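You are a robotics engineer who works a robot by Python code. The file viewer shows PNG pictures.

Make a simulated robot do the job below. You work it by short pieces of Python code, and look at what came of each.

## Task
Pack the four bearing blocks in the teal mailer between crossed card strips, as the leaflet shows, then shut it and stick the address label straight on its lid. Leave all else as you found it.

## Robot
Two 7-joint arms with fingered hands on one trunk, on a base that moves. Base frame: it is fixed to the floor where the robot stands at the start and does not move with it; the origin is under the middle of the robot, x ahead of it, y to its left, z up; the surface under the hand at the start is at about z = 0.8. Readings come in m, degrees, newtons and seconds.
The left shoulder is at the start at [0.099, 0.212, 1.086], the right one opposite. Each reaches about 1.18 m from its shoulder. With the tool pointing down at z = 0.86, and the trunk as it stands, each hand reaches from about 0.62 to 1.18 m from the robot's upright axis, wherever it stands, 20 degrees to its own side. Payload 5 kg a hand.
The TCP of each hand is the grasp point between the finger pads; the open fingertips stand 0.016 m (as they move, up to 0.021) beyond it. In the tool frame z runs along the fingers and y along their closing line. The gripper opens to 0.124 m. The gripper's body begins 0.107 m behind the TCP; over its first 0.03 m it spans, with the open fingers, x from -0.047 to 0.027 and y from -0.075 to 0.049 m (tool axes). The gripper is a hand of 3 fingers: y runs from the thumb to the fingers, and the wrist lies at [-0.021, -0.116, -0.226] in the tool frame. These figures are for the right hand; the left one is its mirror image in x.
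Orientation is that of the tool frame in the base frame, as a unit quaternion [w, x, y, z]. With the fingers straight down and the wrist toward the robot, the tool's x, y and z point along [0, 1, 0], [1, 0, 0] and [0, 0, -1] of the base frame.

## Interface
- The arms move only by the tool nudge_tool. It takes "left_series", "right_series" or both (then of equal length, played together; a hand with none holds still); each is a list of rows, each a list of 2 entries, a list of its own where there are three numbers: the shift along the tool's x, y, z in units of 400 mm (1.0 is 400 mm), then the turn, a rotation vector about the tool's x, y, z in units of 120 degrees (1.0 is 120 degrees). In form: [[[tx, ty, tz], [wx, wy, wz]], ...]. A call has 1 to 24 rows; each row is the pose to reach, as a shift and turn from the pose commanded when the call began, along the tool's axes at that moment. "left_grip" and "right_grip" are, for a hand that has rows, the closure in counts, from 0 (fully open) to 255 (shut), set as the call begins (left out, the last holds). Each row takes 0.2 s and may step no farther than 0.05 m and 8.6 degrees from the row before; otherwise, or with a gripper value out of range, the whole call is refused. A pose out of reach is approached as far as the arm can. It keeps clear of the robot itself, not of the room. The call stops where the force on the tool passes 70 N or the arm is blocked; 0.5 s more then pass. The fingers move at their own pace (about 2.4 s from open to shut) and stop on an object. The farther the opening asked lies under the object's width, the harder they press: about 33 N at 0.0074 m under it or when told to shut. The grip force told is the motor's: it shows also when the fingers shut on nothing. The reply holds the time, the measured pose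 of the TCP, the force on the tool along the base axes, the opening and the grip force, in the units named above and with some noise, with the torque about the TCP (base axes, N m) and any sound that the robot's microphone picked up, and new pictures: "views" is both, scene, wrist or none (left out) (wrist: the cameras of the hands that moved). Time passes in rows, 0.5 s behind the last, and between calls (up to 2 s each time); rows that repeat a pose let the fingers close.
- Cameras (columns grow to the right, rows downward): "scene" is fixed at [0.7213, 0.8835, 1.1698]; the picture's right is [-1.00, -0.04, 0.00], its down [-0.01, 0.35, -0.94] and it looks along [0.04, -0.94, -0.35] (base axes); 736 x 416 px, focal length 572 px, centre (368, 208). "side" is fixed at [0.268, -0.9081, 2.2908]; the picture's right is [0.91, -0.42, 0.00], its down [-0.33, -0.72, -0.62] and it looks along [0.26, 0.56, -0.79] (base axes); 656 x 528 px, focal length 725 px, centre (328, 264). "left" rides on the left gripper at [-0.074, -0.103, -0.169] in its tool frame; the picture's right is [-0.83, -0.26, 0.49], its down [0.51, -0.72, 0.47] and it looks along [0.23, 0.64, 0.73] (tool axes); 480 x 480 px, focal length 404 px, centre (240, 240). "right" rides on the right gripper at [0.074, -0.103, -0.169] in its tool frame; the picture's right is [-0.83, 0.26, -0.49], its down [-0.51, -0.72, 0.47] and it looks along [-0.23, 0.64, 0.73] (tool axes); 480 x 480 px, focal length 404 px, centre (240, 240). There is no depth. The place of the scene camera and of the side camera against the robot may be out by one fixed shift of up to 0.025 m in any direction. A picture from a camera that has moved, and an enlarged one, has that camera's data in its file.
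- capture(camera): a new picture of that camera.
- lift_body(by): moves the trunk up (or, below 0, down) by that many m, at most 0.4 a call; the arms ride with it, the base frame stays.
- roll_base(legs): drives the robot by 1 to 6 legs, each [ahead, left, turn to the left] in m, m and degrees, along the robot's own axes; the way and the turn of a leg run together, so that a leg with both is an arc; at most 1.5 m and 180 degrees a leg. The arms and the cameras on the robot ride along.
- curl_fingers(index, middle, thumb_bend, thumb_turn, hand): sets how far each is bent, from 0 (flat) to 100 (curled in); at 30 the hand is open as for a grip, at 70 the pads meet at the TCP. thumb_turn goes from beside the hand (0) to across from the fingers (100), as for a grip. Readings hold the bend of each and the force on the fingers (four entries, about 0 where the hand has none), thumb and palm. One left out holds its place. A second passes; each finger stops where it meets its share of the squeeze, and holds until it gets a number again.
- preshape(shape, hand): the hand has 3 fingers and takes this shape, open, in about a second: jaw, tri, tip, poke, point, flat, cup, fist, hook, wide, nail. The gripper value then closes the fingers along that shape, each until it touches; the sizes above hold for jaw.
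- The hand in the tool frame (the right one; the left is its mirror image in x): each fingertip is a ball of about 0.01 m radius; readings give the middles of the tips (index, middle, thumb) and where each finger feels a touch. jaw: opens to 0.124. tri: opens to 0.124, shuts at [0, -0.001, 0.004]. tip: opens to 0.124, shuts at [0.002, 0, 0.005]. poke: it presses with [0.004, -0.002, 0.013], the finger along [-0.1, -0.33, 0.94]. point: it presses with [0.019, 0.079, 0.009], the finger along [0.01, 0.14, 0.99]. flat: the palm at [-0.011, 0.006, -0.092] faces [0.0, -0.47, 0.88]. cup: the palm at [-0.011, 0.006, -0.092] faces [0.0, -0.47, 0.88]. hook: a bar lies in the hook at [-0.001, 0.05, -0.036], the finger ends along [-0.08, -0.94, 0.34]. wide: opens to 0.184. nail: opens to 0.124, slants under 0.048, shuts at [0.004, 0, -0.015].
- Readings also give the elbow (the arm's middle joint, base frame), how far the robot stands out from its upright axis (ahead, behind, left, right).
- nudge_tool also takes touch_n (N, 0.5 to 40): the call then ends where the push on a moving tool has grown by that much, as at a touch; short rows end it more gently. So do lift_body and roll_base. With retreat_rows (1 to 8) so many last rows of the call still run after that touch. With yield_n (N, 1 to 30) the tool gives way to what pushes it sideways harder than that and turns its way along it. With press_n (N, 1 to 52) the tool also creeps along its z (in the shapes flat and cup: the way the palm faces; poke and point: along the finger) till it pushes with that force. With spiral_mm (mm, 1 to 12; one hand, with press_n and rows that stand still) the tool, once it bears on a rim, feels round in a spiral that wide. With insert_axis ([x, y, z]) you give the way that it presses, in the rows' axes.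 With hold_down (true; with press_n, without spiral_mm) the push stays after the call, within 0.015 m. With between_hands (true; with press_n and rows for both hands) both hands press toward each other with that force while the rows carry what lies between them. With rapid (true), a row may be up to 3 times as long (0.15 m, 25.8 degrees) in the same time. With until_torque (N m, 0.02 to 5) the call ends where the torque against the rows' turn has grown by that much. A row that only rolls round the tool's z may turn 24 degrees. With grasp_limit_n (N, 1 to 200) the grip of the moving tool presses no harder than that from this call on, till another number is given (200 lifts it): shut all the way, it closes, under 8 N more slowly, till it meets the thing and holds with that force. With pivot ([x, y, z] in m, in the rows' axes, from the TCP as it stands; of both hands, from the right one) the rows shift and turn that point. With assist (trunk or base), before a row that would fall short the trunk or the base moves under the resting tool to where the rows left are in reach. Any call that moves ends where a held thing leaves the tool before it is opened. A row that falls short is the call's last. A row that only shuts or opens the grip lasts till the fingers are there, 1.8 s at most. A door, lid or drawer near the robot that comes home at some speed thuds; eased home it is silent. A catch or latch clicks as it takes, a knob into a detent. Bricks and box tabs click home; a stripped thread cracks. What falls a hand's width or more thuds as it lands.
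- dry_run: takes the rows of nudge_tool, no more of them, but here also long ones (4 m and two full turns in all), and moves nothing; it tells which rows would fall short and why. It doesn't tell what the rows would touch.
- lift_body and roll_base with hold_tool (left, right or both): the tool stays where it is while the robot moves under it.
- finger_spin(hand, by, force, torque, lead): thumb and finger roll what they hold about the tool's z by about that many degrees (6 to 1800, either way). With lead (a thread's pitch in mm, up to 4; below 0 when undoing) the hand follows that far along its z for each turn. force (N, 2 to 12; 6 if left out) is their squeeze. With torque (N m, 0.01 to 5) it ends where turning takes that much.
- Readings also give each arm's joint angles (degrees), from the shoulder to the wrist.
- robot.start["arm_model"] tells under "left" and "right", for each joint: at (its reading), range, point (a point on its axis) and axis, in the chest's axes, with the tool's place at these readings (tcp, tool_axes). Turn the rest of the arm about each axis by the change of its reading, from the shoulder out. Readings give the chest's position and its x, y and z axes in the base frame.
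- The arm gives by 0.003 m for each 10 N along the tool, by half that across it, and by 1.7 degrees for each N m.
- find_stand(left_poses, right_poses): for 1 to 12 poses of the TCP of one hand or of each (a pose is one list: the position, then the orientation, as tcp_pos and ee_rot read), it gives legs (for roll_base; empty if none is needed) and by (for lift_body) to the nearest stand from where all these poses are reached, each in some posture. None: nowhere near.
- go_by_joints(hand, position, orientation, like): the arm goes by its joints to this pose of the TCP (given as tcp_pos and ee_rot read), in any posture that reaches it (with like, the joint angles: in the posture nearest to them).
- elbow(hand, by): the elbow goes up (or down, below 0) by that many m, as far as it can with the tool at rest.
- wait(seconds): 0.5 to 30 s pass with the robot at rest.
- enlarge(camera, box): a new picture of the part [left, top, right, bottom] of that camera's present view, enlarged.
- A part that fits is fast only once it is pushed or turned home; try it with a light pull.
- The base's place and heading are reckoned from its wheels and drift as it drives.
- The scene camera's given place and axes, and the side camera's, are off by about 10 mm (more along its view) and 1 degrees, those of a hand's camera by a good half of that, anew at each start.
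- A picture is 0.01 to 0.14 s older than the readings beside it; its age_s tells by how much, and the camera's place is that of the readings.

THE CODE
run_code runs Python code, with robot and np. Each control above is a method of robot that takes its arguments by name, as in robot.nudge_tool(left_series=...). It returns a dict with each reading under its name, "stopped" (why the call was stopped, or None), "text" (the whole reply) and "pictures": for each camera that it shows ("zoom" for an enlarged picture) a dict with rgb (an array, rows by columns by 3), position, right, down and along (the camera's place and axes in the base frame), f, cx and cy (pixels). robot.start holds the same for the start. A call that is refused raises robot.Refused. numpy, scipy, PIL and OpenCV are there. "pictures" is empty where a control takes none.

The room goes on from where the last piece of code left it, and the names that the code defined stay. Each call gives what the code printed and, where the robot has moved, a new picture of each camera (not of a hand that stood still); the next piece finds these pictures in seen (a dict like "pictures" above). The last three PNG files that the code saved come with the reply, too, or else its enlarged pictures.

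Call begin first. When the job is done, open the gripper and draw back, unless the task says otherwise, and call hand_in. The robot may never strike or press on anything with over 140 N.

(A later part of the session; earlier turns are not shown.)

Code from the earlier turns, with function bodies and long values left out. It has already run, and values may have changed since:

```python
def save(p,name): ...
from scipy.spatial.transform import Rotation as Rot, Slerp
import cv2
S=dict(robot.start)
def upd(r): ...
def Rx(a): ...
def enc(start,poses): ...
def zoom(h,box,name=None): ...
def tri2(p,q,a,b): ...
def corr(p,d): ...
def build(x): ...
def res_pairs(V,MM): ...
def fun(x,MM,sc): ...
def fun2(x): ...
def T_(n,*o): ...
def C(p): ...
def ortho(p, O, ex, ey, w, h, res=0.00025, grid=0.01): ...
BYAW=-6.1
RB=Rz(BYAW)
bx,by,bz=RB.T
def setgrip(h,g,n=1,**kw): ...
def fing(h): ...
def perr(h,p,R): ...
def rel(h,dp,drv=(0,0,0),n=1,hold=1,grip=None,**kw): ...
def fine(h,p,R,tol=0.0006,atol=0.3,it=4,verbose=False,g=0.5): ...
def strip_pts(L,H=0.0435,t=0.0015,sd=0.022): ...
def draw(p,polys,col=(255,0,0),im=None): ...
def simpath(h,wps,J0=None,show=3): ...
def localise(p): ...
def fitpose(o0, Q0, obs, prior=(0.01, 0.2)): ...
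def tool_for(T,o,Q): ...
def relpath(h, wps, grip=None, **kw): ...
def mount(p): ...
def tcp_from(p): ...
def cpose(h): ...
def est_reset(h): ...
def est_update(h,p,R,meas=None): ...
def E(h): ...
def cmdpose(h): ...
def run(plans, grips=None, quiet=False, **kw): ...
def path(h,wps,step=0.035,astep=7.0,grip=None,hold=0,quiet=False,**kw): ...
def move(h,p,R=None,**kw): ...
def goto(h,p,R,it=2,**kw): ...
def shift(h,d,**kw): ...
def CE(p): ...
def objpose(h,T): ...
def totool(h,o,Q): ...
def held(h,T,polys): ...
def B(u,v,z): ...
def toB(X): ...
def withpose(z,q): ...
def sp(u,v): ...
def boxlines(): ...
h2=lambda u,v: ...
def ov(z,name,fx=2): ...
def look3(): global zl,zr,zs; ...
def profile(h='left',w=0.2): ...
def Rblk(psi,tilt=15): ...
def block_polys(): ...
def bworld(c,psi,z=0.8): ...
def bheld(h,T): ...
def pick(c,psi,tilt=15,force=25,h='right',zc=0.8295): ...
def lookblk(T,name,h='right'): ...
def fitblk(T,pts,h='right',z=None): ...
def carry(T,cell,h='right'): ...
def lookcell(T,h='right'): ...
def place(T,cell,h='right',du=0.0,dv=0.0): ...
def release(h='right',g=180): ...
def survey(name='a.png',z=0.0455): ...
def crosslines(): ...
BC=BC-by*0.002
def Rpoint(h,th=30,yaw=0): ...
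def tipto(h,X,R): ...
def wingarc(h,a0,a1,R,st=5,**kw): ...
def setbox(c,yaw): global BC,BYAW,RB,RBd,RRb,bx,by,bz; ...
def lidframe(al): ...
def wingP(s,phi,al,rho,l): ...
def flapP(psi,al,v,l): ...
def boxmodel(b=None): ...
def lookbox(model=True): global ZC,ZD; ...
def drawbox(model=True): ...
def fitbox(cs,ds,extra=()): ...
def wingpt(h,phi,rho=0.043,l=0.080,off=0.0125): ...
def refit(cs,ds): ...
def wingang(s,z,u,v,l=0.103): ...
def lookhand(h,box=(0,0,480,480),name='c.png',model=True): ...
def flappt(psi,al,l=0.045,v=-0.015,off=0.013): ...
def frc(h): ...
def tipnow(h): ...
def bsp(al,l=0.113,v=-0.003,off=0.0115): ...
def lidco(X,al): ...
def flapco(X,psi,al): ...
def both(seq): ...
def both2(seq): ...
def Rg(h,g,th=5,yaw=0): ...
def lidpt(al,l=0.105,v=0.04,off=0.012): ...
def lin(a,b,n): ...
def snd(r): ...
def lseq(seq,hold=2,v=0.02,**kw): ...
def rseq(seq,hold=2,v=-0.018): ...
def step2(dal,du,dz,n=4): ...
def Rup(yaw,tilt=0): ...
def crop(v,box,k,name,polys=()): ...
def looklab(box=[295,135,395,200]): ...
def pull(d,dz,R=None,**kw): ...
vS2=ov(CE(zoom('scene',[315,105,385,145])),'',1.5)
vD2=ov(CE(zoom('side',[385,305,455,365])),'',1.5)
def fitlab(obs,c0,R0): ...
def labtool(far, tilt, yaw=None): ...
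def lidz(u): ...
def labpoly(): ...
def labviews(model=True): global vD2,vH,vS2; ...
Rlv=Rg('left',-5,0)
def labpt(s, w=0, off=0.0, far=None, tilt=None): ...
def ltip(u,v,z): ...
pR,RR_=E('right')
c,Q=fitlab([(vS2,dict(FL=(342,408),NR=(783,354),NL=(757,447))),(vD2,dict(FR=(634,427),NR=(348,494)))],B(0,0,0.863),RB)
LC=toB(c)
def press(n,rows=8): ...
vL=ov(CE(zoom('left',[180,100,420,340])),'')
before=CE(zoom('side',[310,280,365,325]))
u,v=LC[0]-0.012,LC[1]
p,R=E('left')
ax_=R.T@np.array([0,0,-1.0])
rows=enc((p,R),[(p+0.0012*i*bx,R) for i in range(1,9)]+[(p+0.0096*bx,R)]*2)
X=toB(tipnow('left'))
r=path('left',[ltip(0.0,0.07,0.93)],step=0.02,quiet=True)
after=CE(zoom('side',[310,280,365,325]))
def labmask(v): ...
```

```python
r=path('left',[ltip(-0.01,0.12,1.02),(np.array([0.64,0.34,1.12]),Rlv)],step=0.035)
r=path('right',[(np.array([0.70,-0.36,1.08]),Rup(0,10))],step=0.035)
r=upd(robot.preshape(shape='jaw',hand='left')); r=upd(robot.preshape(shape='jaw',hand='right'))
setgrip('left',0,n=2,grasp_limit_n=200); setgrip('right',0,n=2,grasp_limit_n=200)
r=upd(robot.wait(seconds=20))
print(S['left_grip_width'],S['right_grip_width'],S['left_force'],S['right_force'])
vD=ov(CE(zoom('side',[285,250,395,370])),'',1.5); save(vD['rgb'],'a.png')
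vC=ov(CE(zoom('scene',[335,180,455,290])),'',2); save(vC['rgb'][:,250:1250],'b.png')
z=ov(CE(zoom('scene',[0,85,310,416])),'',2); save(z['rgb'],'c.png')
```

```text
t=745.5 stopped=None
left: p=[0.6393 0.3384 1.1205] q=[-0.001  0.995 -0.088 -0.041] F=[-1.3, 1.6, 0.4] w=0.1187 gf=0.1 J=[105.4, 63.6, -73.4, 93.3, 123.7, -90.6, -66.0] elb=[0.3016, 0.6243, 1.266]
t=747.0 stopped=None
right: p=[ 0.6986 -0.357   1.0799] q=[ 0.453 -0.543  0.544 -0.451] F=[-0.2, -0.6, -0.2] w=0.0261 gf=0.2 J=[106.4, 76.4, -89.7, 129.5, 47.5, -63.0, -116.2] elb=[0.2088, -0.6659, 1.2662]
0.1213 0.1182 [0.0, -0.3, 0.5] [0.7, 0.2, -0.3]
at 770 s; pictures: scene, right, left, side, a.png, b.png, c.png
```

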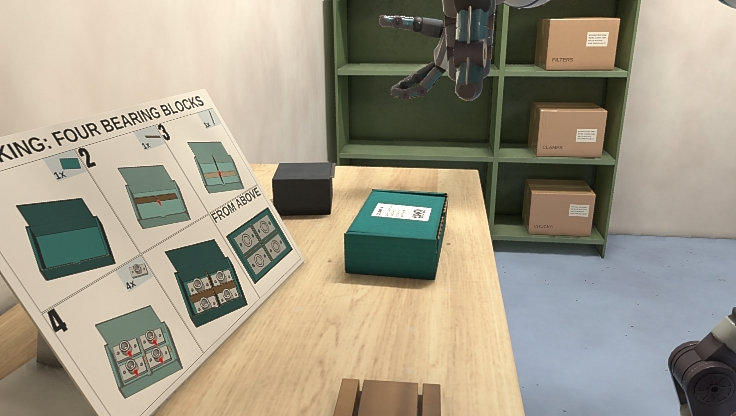

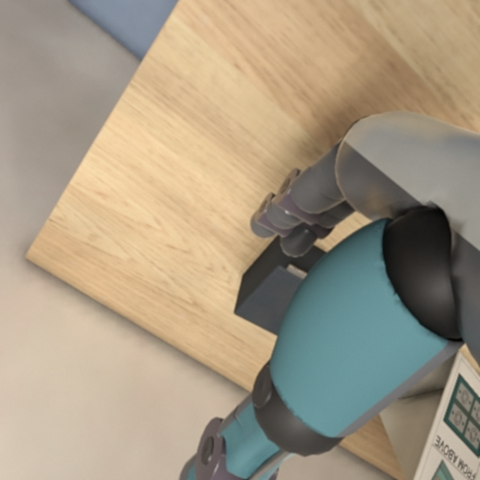

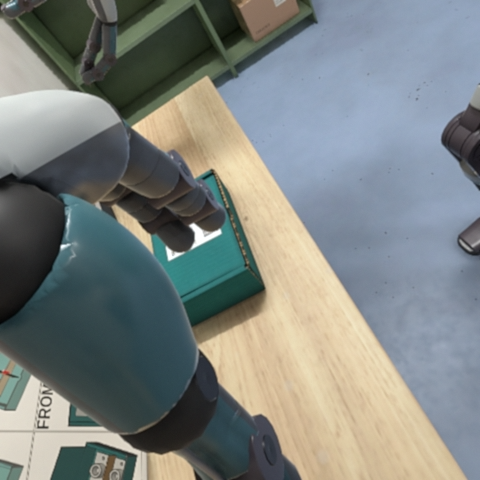

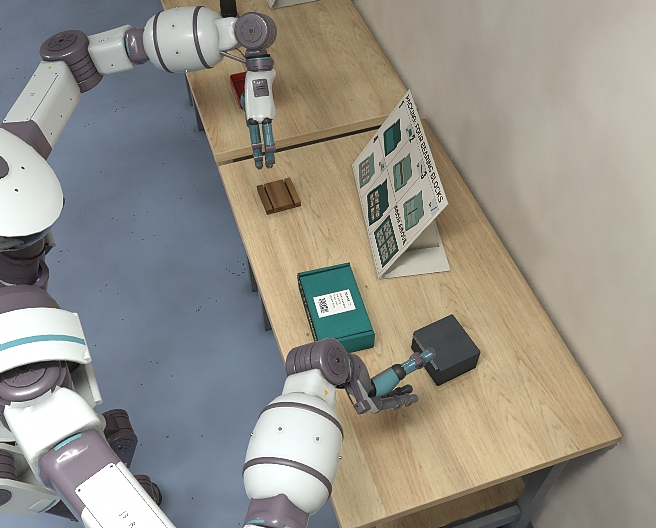

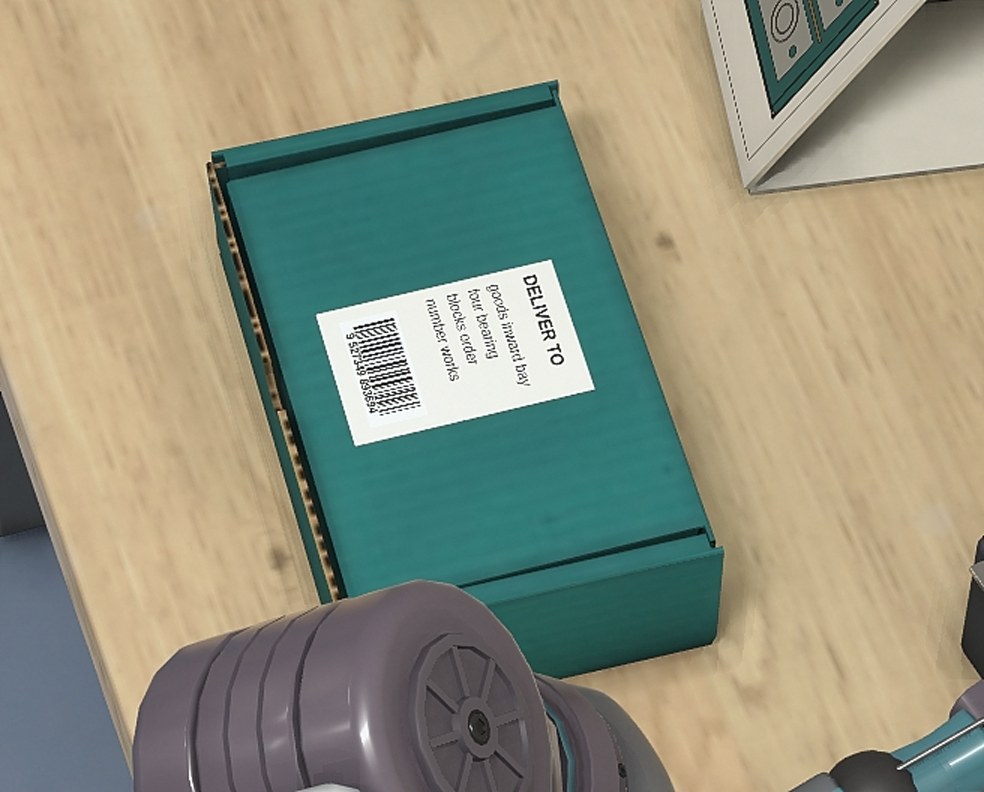

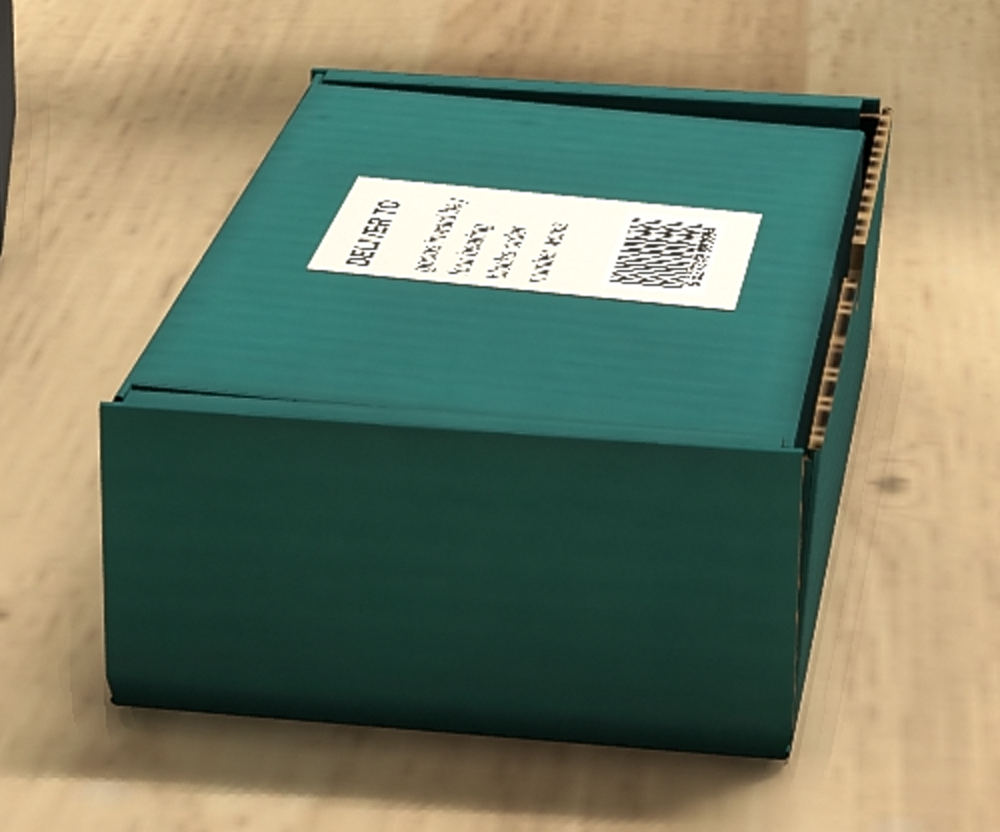

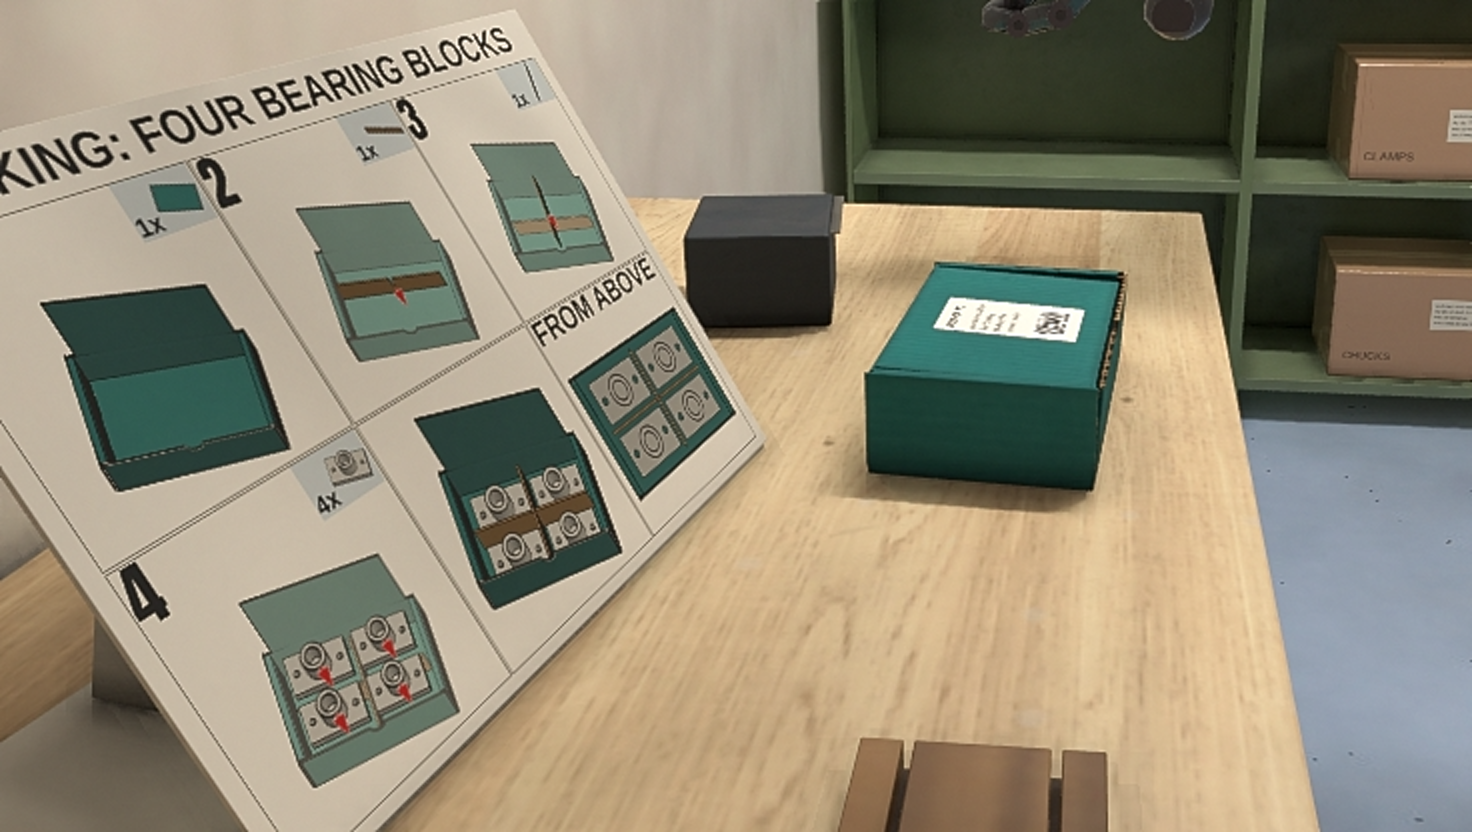

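```python
s0=robot.start['pictures']
a=np.hstack([s0['side']['rgb'],robot.capture(camera='side')['pictures']['side']['rgb']]); save(a,'a.png')
b=np.vstack([s0['scene']['rgb'],robot.capture(camera='scene')['pictures']['scene']['rgb']]); save(b,'b.png')
print(BC,BYAW)
```

```text
[0.6897 0.0013 0.8   ] -10.18
at 770 s; pictures: a.png, b.png
```

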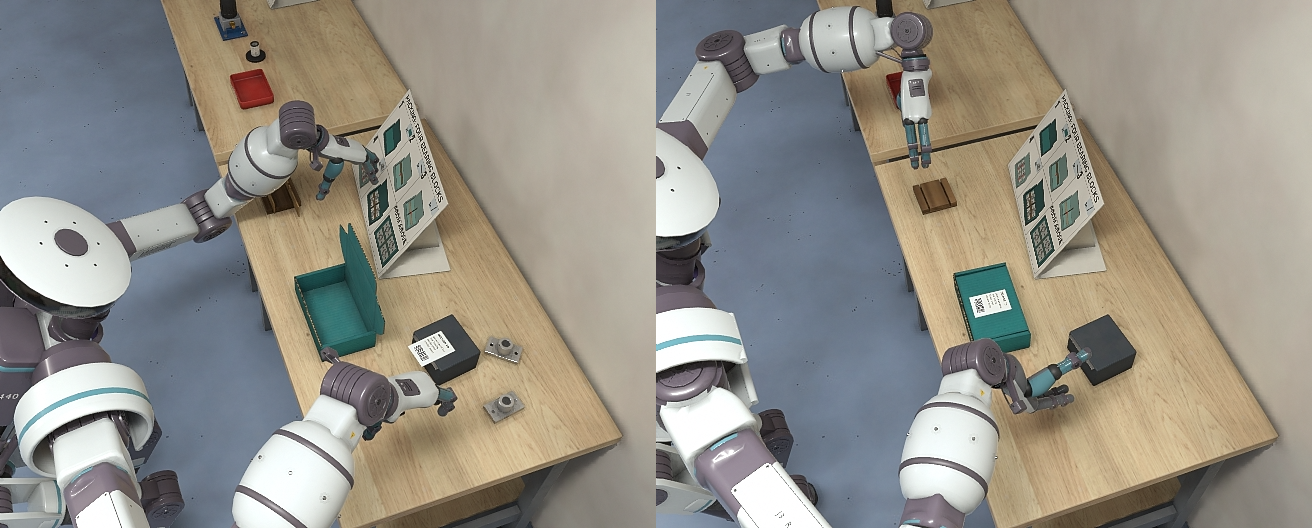

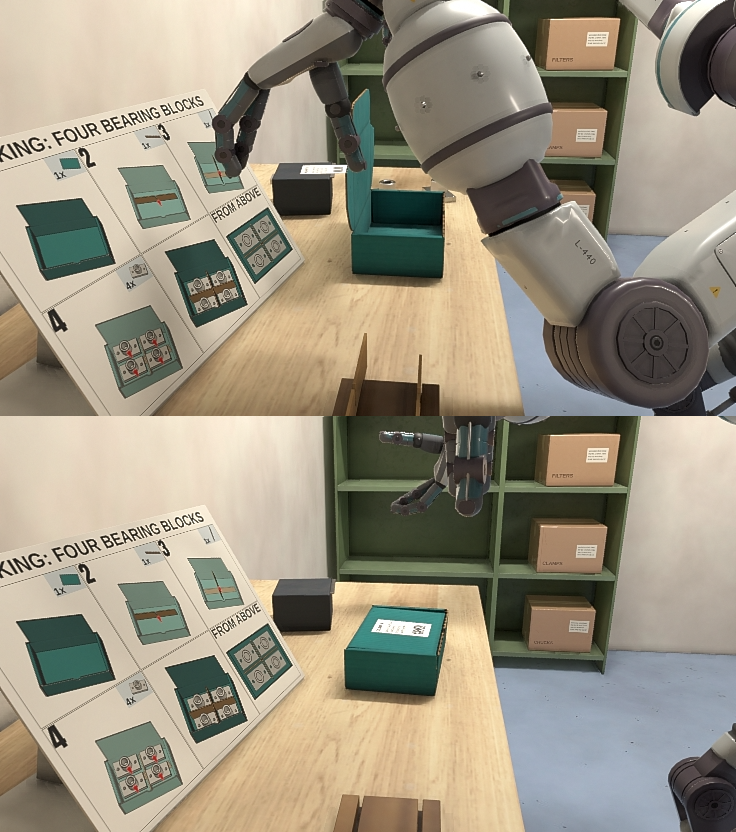

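Request:
hand_in()

```text
Handed in.
```

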